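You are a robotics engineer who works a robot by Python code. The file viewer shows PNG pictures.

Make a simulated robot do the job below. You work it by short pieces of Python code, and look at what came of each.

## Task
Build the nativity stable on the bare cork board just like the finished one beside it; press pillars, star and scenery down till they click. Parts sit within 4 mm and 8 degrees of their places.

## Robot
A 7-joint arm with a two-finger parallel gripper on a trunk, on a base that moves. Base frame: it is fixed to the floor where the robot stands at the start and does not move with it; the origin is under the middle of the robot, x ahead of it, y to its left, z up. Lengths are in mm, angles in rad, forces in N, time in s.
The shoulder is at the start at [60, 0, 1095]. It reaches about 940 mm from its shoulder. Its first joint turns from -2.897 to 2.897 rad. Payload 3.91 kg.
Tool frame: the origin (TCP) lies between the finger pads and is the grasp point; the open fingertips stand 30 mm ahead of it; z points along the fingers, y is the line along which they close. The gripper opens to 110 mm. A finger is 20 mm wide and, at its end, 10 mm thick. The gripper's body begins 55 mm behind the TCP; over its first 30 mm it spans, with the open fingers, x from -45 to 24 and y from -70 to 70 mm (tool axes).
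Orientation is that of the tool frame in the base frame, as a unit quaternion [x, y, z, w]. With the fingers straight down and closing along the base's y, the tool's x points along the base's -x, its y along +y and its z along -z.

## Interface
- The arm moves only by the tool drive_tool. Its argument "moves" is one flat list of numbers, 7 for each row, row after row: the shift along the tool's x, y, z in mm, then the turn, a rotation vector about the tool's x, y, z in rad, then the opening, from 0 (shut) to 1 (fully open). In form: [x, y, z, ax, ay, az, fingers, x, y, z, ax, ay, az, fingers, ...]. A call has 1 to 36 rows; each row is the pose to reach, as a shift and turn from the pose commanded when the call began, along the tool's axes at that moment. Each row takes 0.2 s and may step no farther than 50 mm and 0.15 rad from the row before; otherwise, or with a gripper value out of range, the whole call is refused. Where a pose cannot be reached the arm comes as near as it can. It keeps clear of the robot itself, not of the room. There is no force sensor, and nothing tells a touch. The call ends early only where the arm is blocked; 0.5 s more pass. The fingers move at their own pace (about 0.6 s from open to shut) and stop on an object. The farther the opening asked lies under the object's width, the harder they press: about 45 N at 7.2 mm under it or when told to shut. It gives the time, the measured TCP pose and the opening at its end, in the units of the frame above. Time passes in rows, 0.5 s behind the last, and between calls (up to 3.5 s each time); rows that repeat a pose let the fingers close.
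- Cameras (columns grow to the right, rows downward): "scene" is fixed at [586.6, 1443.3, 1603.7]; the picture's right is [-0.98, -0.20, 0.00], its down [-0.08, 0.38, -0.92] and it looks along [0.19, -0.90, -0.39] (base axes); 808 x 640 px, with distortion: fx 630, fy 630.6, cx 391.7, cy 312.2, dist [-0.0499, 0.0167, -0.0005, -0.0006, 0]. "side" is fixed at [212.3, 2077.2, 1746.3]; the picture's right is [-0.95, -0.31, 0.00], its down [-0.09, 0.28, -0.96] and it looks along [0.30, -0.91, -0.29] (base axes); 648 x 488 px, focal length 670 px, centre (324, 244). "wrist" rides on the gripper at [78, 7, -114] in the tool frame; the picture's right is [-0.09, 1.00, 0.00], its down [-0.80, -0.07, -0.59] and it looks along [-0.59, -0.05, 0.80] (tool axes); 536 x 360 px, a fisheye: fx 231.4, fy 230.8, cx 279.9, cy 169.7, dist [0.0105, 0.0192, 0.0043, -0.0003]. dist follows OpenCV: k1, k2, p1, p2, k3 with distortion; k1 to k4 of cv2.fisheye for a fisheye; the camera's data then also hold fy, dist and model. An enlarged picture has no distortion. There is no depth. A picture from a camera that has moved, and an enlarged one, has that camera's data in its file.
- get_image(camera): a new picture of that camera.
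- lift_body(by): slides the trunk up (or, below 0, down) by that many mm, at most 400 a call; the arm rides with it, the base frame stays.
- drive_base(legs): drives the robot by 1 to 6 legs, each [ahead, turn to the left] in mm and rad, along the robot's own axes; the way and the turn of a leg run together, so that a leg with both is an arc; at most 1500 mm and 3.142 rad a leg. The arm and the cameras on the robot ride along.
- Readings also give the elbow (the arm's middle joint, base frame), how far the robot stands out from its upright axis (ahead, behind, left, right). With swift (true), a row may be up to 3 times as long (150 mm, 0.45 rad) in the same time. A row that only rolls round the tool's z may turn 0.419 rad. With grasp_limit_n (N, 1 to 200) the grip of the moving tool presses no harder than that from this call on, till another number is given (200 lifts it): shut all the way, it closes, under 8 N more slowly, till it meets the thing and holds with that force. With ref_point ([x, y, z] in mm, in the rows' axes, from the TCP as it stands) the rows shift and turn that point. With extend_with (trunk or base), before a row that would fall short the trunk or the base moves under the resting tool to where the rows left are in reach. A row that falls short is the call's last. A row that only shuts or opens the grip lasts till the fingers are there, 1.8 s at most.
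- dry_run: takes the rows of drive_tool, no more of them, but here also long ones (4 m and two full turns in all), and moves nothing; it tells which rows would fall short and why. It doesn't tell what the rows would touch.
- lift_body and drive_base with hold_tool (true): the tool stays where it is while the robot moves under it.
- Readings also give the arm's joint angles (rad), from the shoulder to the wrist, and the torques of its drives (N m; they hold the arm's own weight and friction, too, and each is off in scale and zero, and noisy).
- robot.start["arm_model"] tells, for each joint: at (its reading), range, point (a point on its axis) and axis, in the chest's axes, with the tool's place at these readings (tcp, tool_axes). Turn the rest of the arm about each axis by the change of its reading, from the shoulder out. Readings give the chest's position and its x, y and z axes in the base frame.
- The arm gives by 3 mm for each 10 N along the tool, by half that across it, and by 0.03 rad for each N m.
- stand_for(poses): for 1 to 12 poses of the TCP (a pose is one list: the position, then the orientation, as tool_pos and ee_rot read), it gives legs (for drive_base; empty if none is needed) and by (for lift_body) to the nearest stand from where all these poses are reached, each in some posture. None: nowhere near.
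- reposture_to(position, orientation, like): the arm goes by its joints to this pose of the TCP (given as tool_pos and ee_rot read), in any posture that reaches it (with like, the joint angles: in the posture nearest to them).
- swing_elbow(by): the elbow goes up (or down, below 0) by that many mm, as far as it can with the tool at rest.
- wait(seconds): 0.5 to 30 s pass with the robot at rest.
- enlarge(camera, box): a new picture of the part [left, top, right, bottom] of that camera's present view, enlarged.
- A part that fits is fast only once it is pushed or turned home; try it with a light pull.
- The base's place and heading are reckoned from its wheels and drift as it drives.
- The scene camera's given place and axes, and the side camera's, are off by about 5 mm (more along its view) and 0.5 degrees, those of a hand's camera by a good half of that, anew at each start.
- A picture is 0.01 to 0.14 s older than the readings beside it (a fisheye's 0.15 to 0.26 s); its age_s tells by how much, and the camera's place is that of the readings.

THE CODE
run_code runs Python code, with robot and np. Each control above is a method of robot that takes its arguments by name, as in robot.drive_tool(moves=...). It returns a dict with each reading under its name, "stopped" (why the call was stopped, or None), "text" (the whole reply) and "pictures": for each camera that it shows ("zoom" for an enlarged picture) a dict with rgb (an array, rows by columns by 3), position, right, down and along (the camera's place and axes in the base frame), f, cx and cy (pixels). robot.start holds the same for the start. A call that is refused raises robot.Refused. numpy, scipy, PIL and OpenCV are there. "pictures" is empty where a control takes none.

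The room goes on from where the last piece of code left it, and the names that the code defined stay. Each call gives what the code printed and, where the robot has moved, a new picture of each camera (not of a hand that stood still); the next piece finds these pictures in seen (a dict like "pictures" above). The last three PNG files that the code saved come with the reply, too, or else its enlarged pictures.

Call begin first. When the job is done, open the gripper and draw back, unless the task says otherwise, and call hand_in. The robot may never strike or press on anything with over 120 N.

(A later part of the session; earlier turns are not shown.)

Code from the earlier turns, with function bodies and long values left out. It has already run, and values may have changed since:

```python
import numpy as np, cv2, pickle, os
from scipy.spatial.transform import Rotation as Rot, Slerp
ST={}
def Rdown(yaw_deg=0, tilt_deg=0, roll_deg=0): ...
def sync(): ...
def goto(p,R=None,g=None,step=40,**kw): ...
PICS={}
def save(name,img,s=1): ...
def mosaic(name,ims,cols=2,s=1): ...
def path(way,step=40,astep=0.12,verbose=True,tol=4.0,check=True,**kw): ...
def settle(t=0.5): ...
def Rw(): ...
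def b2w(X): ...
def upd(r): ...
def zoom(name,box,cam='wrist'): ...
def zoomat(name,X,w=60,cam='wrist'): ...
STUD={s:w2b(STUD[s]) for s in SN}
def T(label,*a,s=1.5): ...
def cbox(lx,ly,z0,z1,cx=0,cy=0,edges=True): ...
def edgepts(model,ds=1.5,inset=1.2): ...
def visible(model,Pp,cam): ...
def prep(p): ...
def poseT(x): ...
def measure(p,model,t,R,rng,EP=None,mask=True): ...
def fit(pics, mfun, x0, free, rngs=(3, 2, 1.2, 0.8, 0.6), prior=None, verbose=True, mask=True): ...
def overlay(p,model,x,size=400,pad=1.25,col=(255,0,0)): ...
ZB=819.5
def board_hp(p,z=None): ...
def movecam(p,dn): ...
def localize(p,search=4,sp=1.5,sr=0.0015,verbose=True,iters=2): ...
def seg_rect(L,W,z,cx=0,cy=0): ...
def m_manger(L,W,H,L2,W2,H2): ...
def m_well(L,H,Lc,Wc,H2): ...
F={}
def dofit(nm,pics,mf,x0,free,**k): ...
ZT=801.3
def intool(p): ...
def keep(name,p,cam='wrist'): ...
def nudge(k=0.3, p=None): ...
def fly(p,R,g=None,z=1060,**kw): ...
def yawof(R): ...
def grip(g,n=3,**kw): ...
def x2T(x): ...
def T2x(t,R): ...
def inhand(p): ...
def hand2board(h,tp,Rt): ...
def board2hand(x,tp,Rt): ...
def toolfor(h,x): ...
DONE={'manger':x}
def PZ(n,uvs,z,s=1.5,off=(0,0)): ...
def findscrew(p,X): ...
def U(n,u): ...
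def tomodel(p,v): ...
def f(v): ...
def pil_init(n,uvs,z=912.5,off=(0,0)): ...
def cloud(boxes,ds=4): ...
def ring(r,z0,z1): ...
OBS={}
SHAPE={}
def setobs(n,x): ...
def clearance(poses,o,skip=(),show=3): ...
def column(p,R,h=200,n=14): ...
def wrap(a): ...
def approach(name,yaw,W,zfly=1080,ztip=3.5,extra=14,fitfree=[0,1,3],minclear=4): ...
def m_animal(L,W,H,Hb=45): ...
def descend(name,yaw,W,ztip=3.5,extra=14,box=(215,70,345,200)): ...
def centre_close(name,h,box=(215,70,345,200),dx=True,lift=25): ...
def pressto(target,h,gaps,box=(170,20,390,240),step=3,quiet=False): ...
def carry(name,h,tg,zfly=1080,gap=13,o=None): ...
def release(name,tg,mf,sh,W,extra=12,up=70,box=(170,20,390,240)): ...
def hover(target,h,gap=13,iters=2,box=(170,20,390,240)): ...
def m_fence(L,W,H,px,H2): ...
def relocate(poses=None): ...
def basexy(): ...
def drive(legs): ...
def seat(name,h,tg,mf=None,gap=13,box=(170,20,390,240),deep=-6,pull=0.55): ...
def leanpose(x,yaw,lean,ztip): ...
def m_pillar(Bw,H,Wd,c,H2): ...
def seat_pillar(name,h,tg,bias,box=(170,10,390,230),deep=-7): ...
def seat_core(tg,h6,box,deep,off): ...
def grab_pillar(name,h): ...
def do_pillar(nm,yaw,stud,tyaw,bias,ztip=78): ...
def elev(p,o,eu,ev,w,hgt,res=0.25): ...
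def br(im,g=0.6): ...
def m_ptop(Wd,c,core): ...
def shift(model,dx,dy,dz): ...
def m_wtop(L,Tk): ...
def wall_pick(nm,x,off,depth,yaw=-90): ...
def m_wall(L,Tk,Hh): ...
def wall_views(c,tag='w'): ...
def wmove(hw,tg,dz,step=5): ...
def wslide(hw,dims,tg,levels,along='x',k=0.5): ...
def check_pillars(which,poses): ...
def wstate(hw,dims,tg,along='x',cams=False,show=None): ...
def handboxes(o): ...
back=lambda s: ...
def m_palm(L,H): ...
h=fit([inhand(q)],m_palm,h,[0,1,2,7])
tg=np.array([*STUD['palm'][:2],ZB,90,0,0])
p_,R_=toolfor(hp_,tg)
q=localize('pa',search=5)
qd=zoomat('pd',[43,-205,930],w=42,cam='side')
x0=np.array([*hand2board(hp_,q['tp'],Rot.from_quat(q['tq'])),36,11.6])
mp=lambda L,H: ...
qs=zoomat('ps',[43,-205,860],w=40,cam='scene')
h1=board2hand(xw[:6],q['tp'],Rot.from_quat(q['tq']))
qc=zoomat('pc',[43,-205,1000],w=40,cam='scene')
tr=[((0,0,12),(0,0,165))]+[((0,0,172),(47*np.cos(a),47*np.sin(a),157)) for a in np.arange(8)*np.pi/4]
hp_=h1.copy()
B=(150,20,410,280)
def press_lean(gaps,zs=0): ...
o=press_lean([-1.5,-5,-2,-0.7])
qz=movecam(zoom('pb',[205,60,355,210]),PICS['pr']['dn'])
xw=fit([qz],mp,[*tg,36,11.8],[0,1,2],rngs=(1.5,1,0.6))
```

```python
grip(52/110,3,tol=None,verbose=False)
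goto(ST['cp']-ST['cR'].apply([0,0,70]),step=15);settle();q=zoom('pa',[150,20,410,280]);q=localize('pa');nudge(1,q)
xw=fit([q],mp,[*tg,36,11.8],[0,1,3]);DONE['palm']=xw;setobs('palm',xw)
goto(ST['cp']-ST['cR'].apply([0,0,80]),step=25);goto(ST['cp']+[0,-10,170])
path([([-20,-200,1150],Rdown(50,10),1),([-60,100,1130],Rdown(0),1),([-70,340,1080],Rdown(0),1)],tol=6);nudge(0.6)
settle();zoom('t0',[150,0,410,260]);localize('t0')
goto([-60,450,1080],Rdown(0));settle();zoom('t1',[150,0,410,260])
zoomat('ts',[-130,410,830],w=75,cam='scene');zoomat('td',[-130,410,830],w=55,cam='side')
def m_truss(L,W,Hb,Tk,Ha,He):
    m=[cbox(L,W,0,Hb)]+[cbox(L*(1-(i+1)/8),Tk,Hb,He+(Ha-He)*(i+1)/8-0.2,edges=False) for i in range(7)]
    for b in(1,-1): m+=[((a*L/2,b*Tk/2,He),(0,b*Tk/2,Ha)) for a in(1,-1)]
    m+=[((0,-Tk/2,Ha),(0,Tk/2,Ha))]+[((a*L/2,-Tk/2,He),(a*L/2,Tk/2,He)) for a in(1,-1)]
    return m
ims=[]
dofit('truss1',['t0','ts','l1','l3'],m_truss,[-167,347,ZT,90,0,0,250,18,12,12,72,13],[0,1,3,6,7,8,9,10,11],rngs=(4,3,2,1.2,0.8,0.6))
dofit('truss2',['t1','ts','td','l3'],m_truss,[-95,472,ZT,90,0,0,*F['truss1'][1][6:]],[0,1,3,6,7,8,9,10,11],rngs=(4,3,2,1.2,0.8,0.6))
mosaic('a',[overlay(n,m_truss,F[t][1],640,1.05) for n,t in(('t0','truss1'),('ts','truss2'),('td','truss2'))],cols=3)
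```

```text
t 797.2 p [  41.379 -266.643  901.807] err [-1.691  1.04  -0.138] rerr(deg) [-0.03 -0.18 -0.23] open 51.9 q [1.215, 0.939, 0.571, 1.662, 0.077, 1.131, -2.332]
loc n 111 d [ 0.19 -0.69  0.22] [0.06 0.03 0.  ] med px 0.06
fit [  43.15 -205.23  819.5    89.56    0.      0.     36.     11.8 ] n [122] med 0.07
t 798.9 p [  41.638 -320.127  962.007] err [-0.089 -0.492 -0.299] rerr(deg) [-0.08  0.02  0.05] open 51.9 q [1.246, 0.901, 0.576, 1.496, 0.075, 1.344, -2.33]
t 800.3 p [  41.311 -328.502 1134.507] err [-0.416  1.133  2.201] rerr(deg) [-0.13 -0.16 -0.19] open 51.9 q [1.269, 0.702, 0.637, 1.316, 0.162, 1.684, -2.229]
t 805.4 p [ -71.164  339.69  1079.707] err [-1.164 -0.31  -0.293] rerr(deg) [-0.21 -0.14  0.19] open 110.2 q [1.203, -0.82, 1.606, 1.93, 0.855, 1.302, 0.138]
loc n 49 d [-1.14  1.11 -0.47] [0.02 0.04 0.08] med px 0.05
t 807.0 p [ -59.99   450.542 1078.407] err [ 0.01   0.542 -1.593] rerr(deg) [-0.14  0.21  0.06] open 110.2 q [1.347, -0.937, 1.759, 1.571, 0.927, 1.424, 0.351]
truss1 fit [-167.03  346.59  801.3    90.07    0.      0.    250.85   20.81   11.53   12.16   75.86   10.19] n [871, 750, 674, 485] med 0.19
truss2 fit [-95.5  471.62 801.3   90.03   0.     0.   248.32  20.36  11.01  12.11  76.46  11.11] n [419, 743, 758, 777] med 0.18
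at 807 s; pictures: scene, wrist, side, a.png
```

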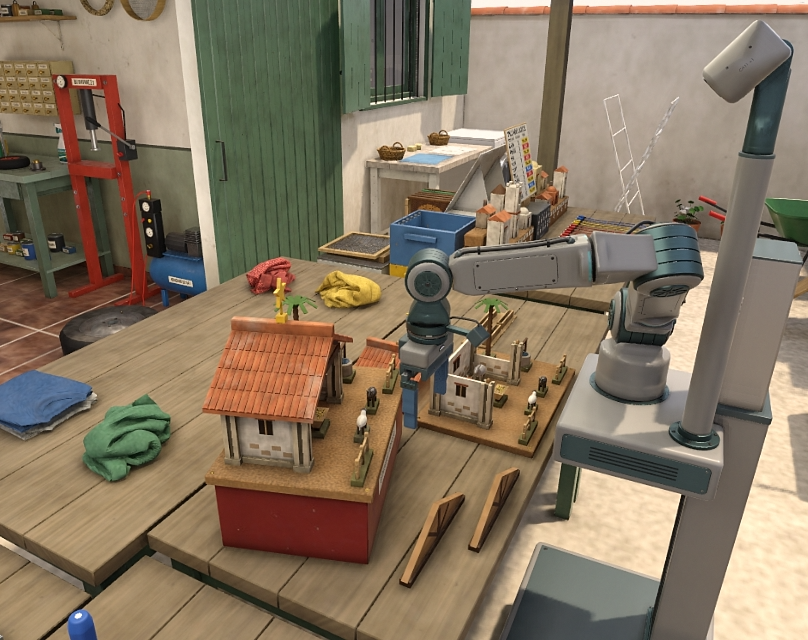

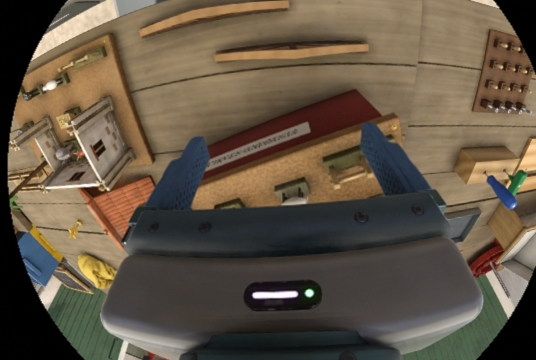

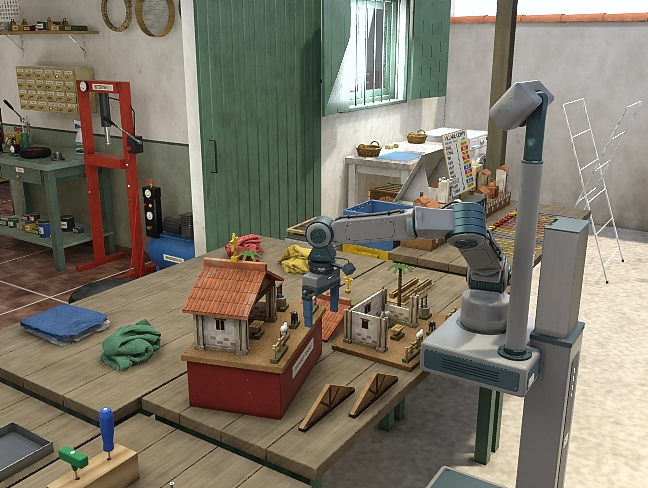

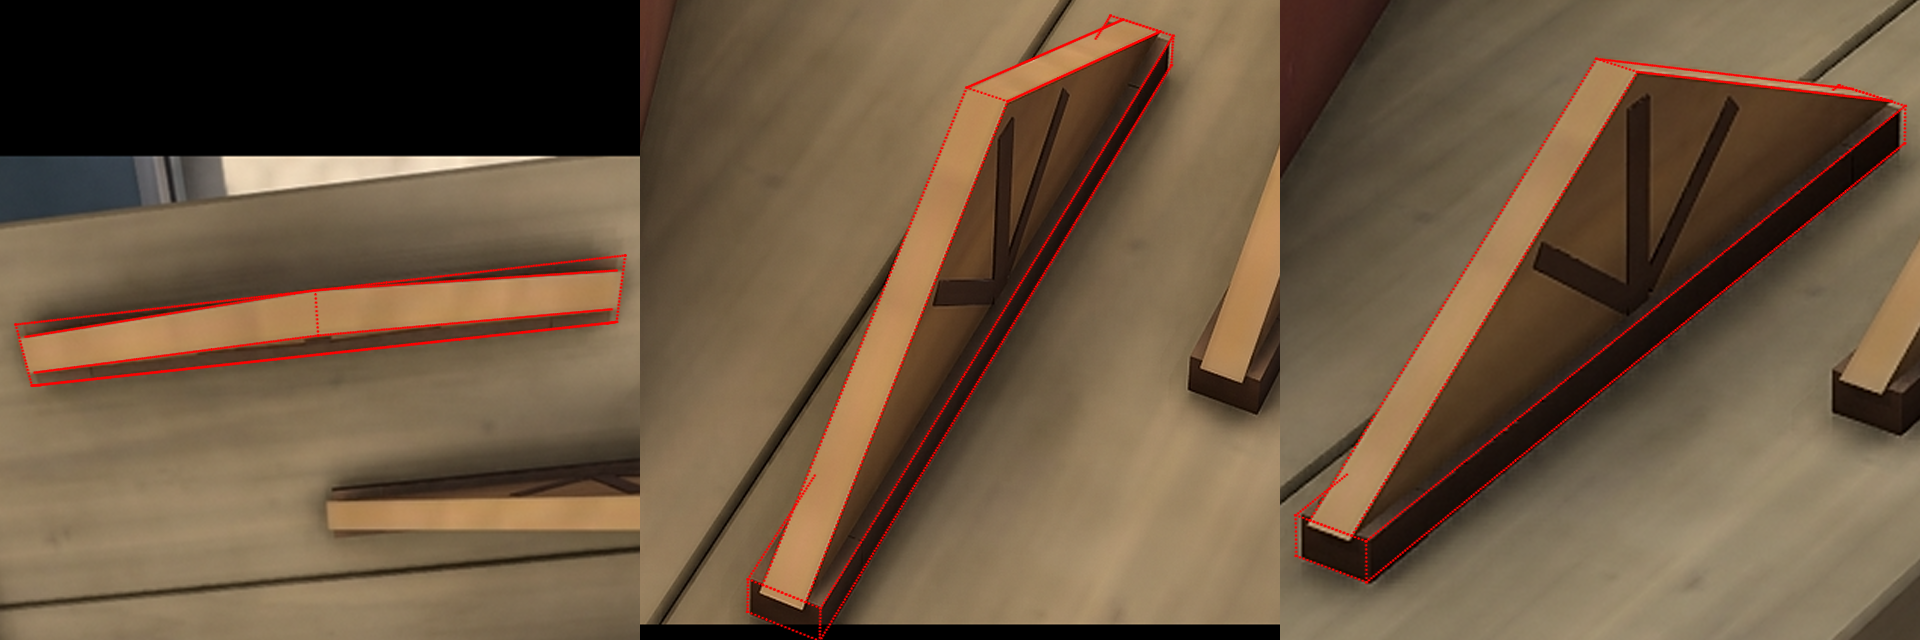

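```python
import inspect
import dis
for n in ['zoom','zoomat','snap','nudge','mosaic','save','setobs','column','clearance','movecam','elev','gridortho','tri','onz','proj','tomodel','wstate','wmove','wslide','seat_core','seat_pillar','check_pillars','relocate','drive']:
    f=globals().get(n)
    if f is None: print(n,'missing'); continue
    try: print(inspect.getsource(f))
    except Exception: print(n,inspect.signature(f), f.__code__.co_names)
print({k:(v if not hasattr(v,'shape') else np.round(v,1)) for k,v in OBS.items()})
print(SHAPE)
print(F['truss1'][1] if 'truss1' in F else F.keys())
print(F.keys())
print(list(PICS.keys()))
print(Rw())
```

```text
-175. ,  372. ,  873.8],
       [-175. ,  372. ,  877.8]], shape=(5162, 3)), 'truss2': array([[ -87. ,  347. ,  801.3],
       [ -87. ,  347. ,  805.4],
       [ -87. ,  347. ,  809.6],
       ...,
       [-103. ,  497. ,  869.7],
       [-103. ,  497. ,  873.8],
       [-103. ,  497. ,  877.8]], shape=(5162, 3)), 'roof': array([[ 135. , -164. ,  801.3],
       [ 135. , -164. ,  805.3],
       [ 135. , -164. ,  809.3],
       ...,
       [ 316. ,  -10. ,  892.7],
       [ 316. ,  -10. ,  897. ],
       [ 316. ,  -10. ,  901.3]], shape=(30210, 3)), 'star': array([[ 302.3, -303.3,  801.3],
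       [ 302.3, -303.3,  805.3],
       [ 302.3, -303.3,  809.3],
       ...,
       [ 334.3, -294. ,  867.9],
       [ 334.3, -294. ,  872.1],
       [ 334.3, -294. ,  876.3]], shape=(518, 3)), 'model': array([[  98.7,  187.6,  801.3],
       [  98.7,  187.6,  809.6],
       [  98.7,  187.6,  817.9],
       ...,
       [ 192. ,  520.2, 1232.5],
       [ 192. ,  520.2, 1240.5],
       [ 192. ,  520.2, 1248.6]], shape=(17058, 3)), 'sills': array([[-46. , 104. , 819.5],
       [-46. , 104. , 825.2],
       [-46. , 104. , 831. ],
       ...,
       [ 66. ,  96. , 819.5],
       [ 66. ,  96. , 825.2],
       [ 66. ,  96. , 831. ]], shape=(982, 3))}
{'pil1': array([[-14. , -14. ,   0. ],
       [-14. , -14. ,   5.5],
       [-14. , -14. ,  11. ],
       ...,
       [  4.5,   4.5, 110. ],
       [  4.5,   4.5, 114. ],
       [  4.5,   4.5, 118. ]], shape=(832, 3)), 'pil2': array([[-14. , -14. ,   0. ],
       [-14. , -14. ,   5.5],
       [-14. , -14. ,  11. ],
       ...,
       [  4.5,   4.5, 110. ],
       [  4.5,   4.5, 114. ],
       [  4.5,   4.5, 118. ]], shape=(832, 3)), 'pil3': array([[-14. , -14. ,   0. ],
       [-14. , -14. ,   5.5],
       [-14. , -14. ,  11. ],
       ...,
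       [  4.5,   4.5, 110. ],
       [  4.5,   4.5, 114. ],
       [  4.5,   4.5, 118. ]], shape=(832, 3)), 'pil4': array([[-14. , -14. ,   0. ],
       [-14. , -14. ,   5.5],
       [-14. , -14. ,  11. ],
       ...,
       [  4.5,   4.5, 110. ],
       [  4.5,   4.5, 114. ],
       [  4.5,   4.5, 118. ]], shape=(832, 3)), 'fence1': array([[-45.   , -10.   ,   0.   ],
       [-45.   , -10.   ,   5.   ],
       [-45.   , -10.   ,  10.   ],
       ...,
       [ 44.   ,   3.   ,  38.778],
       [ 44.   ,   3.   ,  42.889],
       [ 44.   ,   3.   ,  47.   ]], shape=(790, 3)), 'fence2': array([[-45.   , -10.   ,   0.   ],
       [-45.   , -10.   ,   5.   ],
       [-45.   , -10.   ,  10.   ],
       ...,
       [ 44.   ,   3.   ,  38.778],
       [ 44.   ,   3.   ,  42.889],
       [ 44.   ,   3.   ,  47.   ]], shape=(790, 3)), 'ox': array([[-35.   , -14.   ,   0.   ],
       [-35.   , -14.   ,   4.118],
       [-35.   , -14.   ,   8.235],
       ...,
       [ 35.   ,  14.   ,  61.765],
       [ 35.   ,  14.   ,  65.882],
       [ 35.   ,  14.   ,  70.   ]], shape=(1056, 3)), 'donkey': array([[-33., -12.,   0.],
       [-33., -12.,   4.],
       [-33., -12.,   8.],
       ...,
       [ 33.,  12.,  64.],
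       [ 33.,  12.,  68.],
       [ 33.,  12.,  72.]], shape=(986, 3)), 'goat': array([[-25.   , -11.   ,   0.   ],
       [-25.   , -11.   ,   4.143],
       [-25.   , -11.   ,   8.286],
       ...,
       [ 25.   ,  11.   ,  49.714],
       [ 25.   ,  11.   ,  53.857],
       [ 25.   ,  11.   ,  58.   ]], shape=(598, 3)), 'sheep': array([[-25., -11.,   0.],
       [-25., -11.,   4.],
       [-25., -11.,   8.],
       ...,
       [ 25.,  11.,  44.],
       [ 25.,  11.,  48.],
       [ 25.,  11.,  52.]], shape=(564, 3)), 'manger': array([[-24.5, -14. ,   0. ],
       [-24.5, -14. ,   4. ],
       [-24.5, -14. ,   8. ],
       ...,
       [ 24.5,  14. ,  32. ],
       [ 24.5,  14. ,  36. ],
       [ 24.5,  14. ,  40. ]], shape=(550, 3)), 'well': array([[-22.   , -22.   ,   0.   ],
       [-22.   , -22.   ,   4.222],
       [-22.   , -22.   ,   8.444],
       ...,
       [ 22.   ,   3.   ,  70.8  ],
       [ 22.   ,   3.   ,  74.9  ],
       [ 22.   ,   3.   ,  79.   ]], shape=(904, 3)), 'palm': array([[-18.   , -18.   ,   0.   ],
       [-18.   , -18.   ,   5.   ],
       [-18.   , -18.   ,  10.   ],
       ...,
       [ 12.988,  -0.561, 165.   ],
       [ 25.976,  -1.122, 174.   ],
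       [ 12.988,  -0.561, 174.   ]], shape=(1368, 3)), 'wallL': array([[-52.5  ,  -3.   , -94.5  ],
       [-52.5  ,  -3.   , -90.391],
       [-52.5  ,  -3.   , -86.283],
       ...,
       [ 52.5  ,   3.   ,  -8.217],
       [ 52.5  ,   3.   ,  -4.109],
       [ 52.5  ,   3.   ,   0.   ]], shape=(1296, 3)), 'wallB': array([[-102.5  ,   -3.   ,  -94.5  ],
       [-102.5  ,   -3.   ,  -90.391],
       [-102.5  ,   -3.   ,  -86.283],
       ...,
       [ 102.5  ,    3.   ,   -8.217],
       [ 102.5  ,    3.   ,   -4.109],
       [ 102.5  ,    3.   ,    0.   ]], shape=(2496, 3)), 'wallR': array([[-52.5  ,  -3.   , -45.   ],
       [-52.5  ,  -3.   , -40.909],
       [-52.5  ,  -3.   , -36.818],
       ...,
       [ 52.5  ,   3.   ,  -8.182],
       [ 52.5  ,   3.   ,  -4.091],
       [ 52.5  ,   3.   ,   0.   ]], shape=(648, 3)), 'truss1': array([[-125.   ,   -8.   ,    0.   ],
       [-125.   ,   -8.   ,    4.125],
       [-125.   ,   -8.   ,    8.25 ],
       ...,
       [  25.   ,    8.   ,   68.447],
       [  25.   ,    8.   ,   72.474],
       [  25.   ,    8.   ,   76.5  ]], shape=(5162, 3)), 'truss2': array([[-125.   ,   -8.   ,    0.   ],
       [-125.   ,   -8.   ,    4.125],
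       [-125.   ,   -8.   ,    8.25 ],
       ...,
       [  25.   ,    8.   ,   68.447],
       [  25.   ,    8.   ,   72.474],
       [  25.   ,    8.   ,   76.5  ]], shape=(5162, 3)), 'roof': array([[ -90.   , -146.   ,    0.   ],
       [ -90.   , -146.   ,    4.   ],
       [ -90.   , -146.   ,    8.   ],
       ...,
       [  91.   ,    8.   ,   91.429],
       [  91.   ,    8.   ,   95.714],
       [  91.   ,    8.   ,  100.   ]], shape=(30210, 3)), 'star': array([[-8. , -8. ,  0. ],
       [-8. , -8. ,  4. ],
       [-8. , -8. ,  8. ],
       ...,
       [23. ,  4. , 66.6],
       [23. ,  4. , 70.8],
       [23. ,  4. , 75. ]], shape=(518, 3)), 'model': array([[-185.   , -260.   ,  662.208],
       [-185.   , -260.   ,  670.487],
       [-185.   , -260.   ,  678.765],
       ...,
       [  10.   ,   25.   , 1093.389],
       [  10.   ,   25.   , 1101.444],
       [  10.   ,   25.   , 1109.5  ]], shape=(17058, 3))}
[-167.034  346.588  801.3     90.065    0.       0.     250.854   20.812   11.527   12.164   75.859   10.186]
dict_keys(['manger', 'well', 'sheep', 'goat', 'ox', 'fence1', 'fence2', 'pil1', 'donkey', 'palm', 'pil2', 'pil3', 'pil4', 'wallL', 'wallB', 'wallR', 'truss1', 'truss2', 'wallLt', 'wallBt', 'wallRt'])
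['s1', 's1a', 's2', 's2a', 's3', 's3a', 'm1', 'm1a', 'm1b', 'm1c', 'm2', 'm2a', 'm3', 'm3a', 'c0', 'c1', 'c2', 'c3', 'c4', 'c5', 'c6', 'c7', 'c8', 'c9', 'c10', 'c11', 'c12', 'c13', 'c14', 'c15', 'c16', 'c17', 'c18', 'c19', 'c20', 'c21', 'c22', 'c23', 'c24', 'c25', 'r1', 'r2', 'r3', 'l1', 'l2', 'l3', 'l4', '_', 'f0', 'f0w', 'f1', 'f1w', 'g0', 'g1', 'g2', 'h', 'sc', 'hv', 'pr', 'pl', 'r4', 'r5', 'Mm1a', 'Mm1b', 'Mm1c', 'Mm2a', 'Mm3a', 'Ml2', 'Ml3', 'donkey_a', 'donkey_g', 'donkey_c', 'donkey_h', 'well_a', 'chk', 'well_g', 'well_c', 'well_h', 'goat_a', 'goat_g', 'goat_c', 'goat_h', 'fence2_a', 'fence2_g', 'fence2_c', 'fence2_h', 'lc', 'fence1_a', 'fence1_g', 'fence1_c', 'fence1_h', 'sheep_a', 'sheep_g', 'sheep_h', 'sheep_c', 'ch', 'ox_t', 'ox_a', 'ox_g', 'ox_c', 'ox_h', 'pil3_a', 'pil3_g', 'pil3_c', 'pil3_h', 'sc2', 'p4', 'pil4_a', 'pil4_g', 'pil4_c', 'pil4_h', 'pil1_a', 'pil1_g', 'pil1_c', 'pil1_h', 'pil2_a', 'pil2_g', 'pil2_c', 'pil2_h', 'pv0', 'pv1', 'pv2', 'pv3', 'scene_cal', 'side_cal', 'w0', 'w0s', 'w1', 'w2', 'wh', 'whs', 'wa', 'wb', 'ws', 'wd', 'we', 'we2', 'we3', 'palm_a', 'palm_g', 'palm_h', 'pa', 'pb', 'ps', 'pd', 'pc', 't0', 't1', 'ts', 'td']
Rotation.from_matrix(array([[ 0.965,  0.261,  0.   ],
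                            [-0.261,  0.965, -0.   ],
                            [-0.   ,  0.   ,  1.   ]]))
at 807 s; pictures: none, as the robot has not moved
```

```python
from PIL import Image
a=robot.get_image(camera='scene')['pictures']['scene']['rgb'];b=robot.get_image(camera='side')['pictures']['side']['rgb'];c=robot.get_image(camera='wrist')['pictures']['wrist']['rgb']
Image.fromarray(a).save('s1.png');Image.fromarray(b).save('s2.png');Image.fromarray(c).save('s3.png')
```

```text
at 807 s; pictures: s1.png, s2.png, s3.png
```

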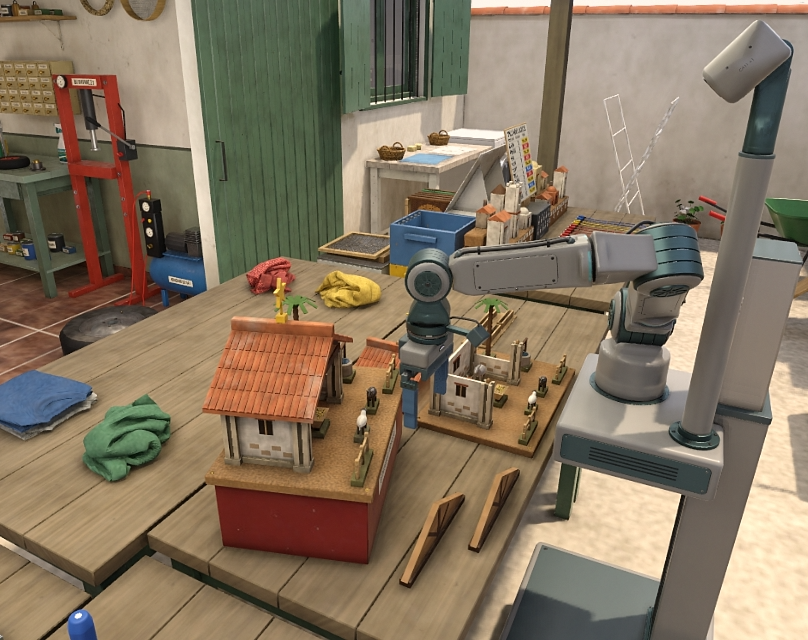

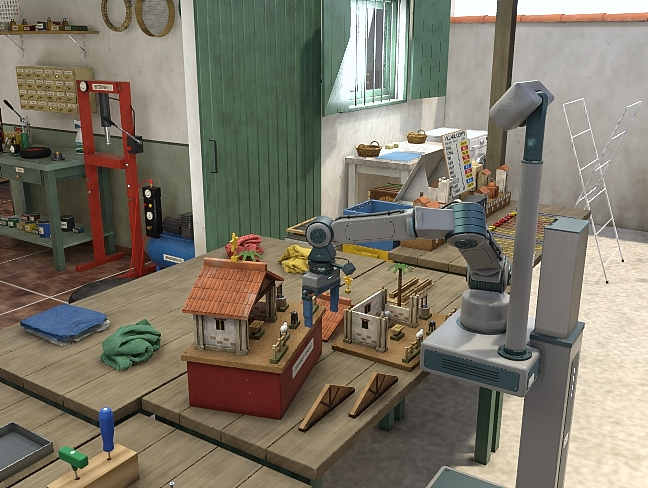

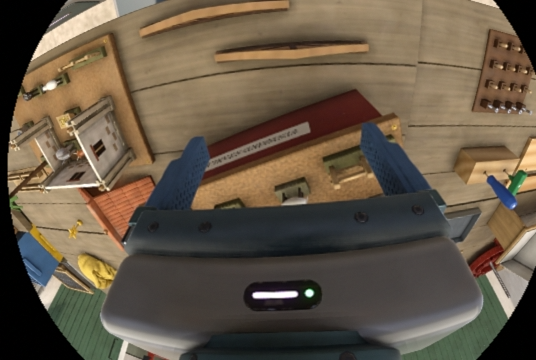

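```python
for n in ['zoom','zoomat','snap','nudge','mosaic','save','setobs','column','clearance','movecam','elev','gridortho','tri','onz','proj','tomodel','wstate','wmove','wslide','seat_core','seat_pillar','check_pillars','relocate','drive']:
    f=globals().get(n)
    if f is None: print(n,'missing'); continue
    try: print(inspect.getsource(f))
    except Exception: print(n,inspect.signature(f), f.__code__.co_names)
goto([-100,380,1100],Rdown(0))
r=robot.swing_elbow(by=150);upd(r);print(r['text'])
sync()
```

```text
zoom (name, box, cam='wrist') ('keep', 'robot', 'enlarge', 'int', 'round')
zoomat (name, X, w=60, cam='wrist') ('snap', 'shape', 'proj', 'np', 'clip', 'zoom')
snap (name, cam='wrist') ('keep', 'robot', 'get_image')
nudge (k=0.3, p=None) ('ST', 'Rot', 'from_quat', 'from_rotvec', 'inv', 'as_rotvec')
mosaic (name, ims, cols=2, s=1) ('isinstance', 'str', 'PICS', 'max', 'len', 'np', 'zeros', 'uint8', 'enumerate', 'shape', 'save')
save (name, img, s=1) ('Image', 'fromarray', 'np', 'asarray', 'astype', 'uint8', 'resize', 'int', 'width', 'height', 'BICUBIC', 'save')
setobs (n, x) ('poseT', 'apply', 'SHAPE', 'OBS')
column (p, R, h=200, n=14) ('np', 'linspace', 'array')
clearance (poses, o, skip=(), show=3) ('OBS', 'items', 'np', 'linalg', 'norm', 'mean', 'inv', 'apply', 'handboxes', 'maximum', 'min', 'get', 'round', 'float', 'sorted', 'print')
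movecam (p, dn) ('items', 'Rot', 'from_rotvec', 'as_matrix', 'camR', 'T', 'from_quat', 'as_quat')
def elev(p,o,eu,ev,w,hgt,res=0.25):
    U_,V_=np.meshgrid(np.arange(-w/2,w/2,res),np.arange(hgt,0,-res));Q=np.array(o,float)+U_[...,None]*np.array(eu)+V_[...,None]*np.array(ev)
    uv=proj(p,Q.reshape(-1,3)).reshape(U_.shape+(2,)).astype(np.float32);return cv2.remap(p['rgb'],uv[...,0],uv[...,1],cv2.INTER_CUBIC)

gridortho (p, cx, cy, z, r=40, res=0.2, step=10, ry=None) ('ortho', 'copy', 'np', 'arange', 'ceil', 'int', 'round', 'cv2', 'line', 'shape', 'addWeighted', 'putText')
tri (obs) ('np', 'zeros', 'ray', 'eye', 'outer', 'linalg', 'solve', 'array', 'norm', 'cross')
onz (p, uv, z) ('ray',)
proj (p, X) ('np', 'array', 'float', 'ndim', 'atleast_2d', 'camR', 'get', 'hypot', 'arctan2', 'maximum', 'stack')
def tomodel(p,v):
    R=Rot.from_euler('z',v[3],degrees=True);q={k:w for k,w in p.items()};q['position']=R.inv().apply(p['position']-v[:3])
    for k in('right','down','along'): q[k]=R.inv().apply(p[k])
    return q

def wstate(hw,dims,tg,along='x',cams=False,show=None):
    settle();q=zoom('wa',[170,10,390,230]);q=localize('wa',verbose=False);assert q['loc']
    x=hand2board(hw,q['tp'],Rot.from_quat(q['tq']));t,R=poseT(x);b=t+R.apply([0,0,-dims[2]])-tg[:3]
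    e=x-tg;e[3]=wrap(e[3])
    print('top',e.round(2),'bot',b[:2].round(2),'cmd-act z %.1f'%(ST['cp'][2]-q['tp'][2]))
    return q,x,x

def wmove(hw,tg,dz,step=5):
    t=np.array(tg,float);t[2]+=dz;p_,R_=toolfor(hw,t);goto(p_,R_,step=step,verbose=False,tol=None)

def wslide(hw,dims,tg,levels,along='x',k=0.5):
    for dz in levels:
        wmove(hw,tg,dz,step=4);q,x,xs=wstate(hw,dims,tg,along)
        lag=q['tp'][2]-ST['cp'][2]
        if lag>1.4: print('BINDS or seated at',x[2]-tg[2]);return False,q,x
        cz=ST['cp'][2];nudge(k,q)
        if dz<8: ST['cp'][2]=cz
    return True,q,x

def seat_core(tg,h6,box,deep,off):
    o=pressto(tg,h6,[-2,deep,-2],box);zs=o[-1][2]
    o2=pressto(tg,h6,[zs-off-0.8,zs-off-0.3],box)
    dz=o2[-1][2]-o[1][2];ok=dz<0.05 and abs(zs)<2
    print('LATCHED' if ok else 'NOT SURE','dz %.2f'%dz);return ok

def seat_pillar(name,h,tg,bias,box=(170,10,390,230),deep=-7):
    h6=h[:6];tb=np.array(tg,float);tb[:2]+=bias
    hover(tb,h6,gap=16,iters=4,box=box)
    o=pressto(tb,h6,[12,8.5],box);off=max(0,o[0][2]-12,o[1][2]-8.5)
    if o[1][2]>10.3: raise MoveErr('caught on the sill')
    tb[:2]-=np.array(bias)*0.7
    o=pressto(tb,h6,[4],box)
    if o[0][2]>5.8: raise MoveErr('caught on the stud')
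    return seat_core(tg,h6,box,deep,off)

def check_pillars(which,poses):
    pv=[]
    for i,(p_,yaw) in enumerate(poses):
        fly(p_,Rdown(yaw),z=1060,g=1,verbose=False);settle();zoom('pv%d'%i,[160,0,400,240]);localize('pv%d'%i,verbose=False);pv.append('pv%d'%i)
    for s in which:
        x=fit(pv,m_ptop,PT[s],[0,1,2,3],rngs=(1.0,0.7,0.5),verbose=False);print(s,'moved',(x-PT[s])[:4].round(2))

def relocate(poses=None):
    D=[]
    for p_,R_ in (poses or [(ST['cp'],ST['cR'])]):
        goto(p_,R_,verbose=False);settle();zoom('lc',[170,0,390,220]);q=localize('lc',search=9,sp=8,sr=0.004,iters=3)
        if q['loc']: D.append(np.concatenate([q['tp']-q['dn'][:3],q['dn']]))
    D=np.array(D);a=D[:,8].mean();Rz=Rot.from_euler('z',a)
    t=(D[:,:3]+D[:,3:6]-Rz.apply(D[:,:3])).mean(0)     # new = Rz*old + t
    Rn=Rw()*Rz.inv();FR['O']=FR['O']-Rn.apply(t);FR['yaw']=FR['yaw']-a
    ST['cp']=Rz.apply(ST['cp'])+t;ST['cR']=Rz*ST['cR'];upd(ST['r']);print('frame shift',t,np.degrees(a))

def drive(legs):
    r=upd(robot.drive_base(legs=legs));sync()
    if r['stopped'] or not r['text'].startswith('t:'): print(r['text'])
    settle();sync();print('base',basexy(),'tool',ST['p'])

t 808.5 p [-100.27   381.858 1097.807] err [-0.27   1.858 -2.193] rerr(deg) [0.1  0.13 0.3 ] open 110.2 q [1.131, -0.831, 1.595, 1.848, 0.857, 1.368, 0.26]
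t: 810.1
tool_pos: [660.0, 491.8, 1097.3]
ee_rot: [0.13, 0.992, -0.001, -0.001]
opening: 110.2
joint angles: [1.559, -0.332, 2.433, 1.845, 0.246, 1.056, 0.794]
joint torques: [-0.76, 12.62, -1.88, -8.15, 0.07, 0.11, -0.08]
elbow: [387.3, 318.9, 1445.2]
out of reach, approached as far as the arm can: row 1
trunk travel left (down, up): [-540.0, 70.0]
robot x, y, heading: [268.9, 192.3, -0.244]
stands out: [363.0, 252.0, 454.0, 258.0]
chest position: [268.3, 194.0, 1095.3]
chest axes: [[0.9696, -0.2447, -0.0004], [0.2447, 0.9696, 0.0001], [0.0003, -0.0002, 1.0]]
at 810 s; pictures: scene, wrist, side
```

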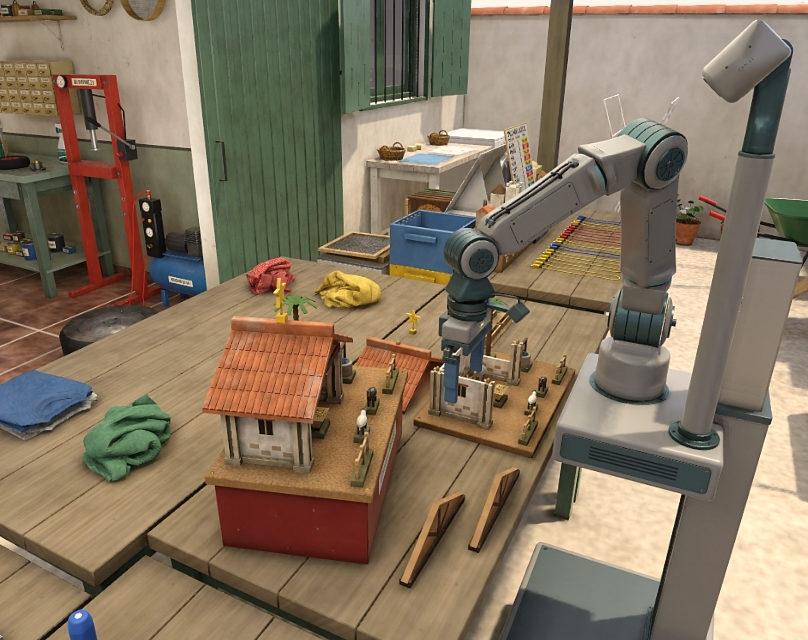

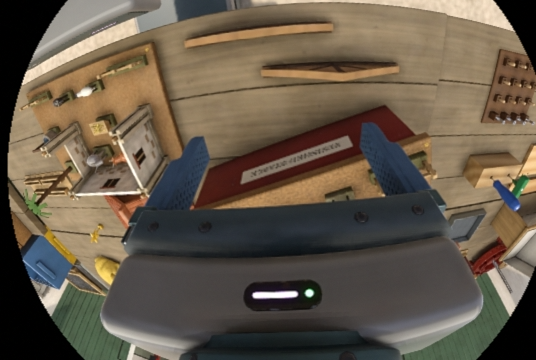

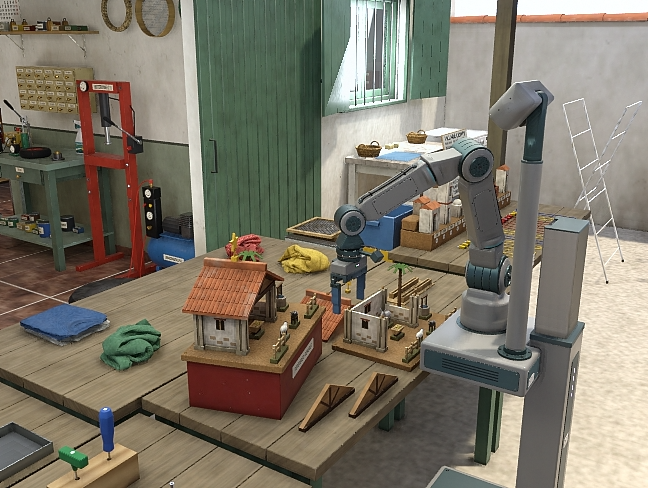

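```python
path([([-100,330,1200],Rdown(0),1),([40,0,1250],Rdown(0),1)],tol=8)
settle();print(ST['r']['joint angles'])
from scipy.spatial.transform import Rotation as Rot
pw=b2w(np.array([40,0,1250.]));qw=(Rw()*Rdown(0)).as_quat()
print(pw,qw,ST['r']['tool_pos'],ST['r']['ee_rot'])
```

```text
t 813.2 p [  37.382    0.045 1252.807] err [-2.618  0.045  2.807] rerr(deg) [0.08 0.24 0.3 ] open 110.2 q [1.47, 0.377, 1.827, 1.761, -0.361, 1.487, 0.421]
[1.47, 0.375, 1.827, 1.763, -0.363, 1.485, 0.422]
[ 695.416   88.273 1249.993] [0.132 0.991 0.    0.   ] [693.1, 88.7, 1252.3] [0.129, 0.992, 0.0, -0.001]
at 814 s; pictures: scene, wrist, side
```

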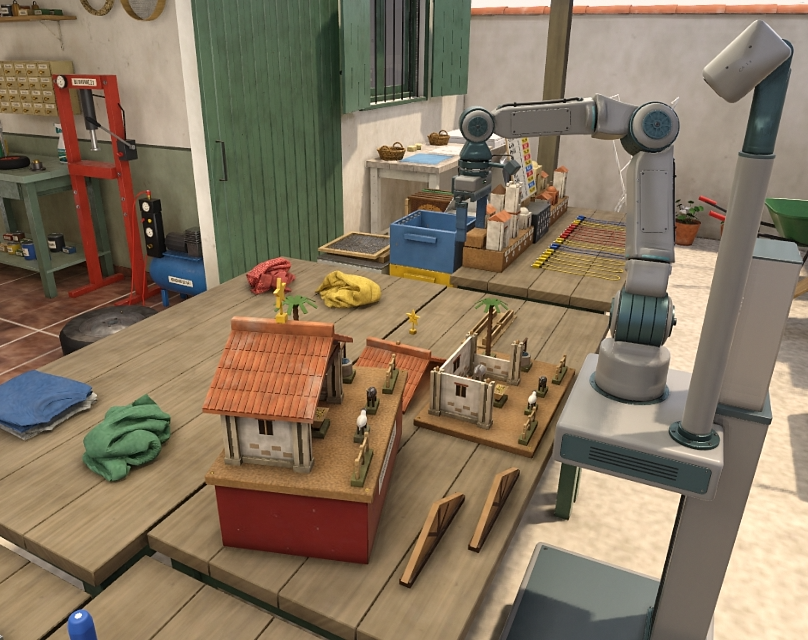

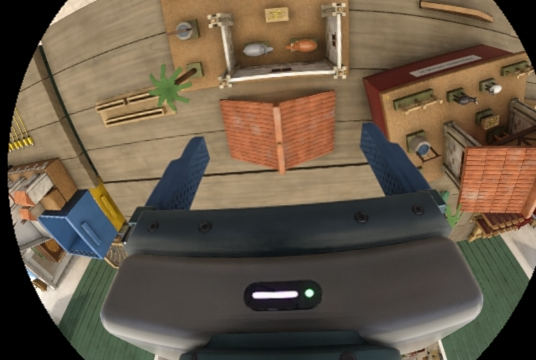

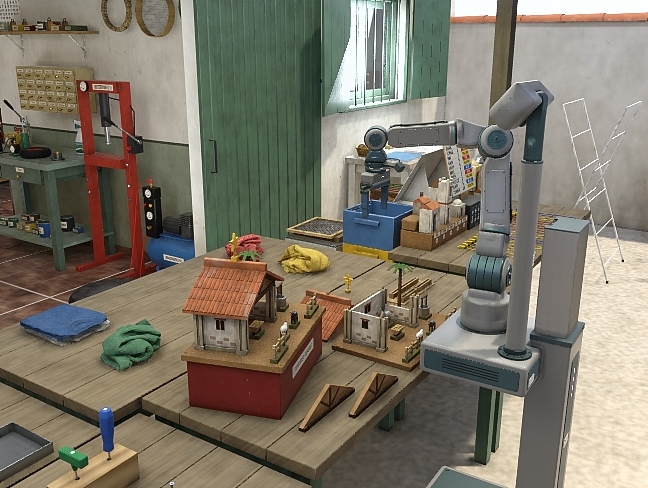

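```python
r=robot.reposture_to(position=[float(v) for v in pw],orientation=[float(v) for v in qw],like=[0,0.05,0,1.76,0,1.33,0]);upd(r);print(r['text']);settle();sync();print(ST['p'],ST['cp'])
```

```text
t: 817.2
tool_pos: [697.8, 89.0, 1249.8]
ee_rot: [0.131, 0.991, -0.002, 0.0]
opening: 110.2
joint angles: [0.119, -0.024, 0.122, 1.761, 0.0, 1.405, 0.019]
joint torques: [0.65, -8.87, 0.34, -8.46, -0.06, 0.01, 0.01]
elbow: [354.6, 175.9, 1472.1]
trunk travel left (down, up): [-540.0, 70.0]
robot x, y, heading: [268.9, 192.3, -0.244]
stands out: [485.0, 252.0, 258.0, 258.0]
chest position: [267.9, 194.4, 1095.5]
chest axes: [[0.9696, -0.2447, 0.0001], [0.2447, 0.9696, -0.0001], [-0.0001, 0.0002, 1.0]]
[  42.216    0.937 1249.707] [  42.216    0.937 1249.707]
at 818 s; pictures: scene, wrist, side
```

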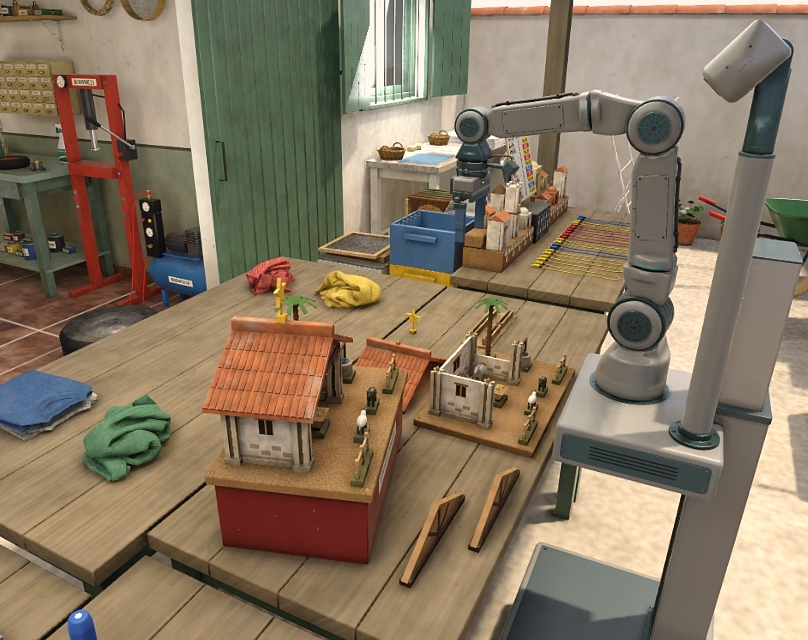

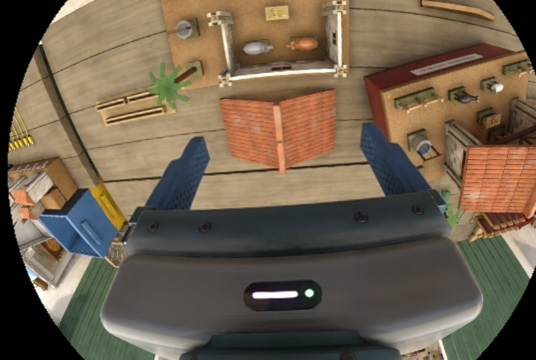

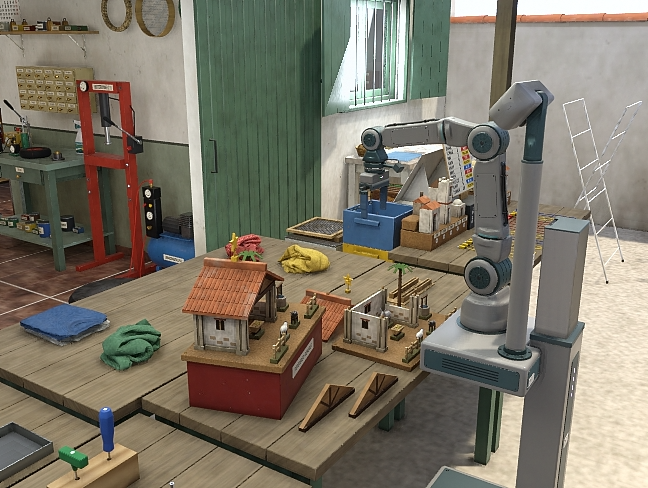

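```python
for k in ['t0','t1','ts','td','Mm1a','Mm1b','Mm1c','Mm2a','Mm3a']: print(k,PICS[k]['rgb'].shape,np.round(PICS[k]['position'],1))
mosaic('a',['t0','t1','ts','td'],2,1)
mosaic('b',['Mm1a','Mm1b','Mm1c','Mm2a','Mm3a'],2,1)
```

```text
t0 (536, 536, 3) [-151.2  344.  1192.4]
t1 (536, 536, 3) [-138.4  453.7 1191.1]
ts (641, 808, 3) [-420.8 1285.8 1601.7]
td (488, 648, 3) [-955.6 1797.7 1739.1]
Mm1a (536, 536, 3) [-392.   -33.3 1011.1]
Mm1b (536, 536, 3) [-392.   -33.3 1011.1]
Mm1c (536, 536, 3) [-392.   -33.3 1011.1]
Mm2a (536, 536, 3) [-337.5 -126.3 1260.5]
Mm3a (536, 536, 3) [-275.5 -450.7 1110.4]
at 818 s; pictures: a.png, b.png
```

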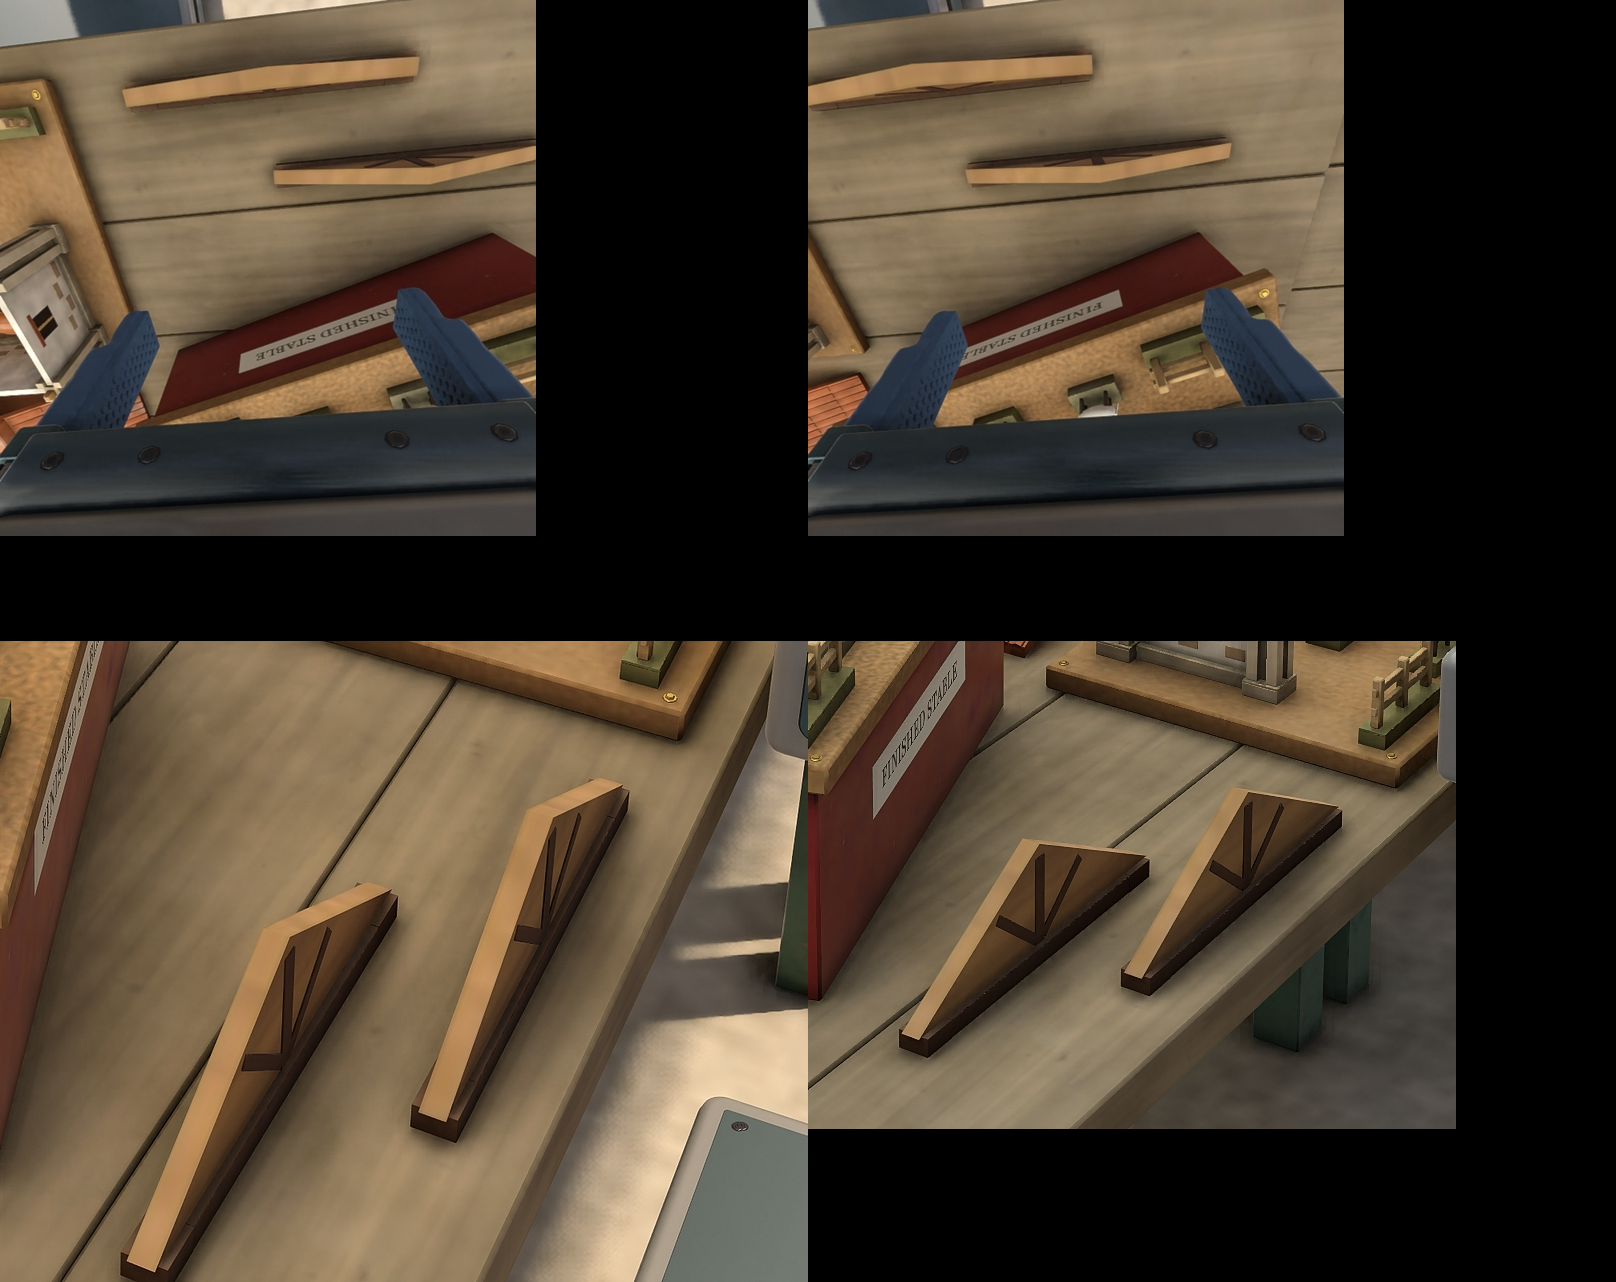

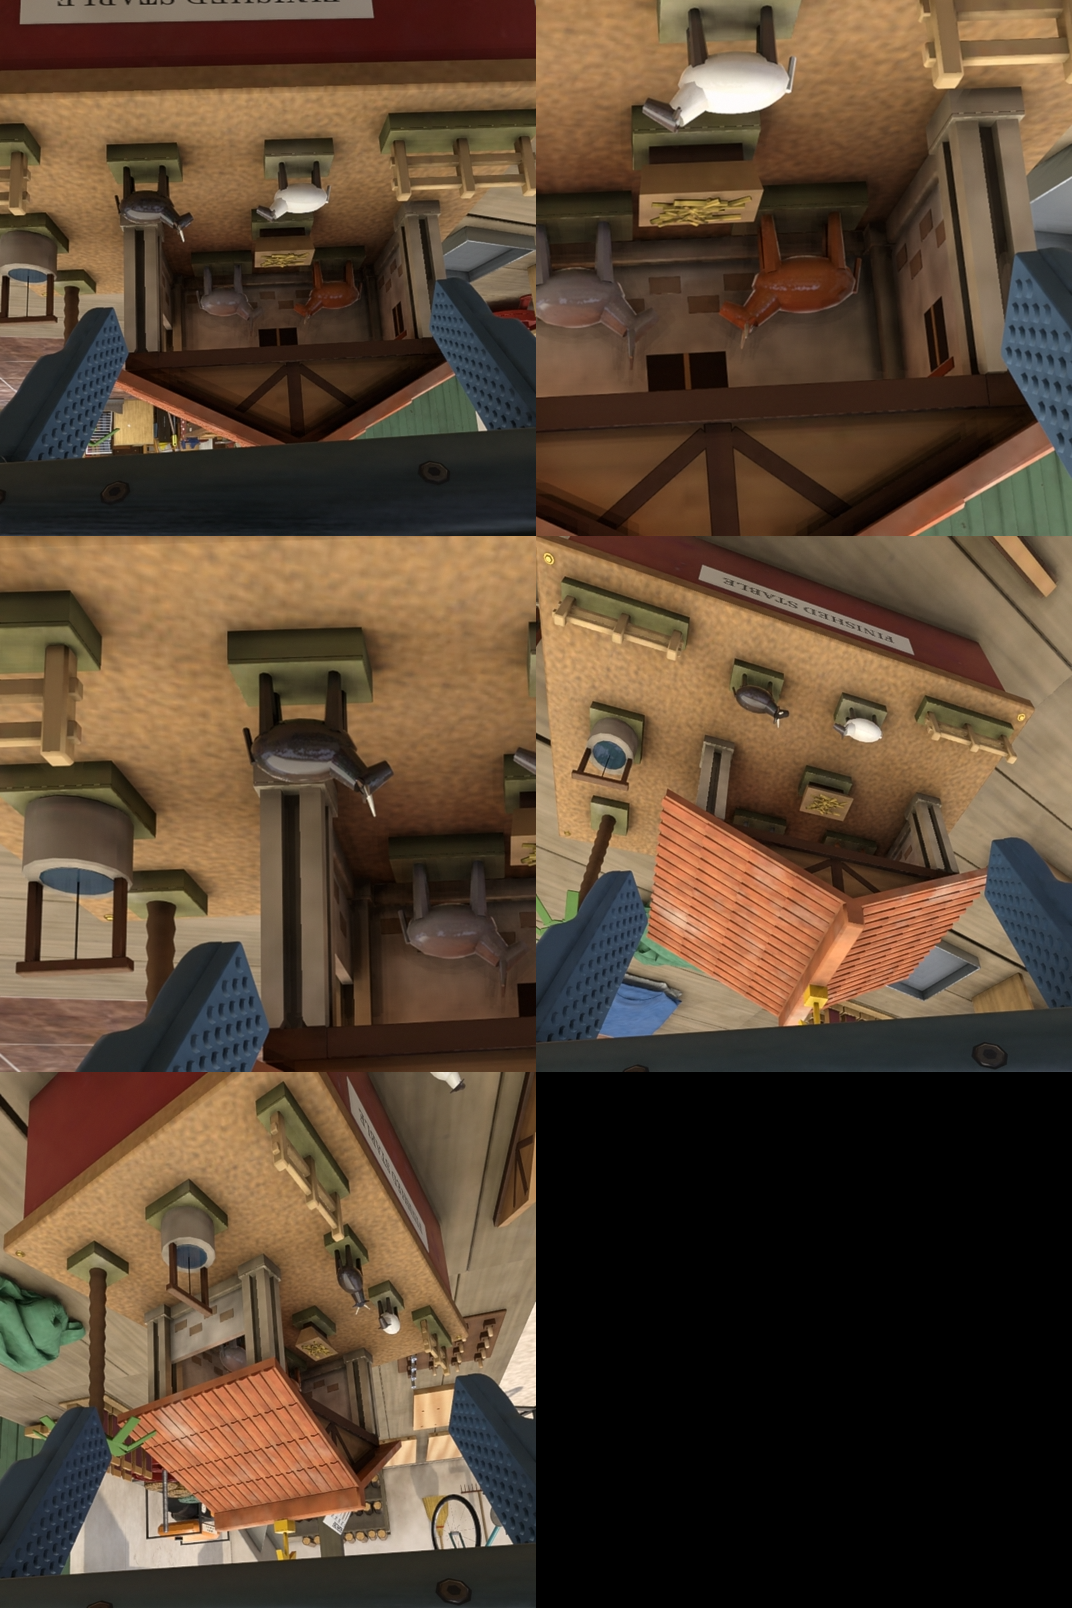

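```python
for nm in ['truss1','truss2']:
    x=F[nm][1];gp=np.array([x[0],x[1]+20,ZT+60]);print(nm,x.round(2));clearance(column(gp,Rdown(90),200,14),40,skip=[nm])
x=F['truss1'][1];gp=np.array([x[0],x[1]+20,ZT+60])
path([([-60,200,1150],Rdown(45),40/110),([gp[0],gp[1],1080],Rdown(90),40/110)],tol=8)
goto([gp[0],gp[1],ZT+76+45],Rdown(90));settle()
zoom('ta',[170,0,390,220]);zoomat('tas',[x[0],x[1],ZT+40],110,'scene');zoomat('tad',[x[0],x[1],ZT+40],110,'side')
mosaic('a',['ta','tas','tad'],2,1);print(F['truss1'][0])
```

```text
truss1 [-167.03  346.59  801.3    90.07    0.      0.    250.85   20.81   11.53   12.16   75.86   10.19]
clear [('truss2', (33.5, 'tip-1')), ('model', (117.4, 'body')), ('fence1', (149.9, 'cam'))]
truss2 [-95.5  471.62 801.3   90.03   0.     0.   248.32  20.36  11.01  12.11  76.46  11.11]
clear [('model', (9.9, 'body')), ('truss1', (36.9, 'tip+1')), ('fence1', (260.3, 'cam'))]
t 821.0 p [-169.143  368.015 1082.307] err [-2.109  1.428  2.307] rerr(deg) [-0.02  0.16  0.1 ] open 40.0 q [-0.518, 0.229, 0.688, 2.012, -0.173, 0.96, -0.262]
t 822.3 p [-169.326  368.691  922.407] err [-2.291  2.103  0.107] rerr(deg) [0.05 0.25 0.  ] open 40.0 q [-0.702, 0.531, 0.504, 2.15, -0.464, 0.567, -0.009]
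<function m_truss at 0x7f295e2d6d40>
at 823 s; pictures: scene, wrist, side, a.png
```

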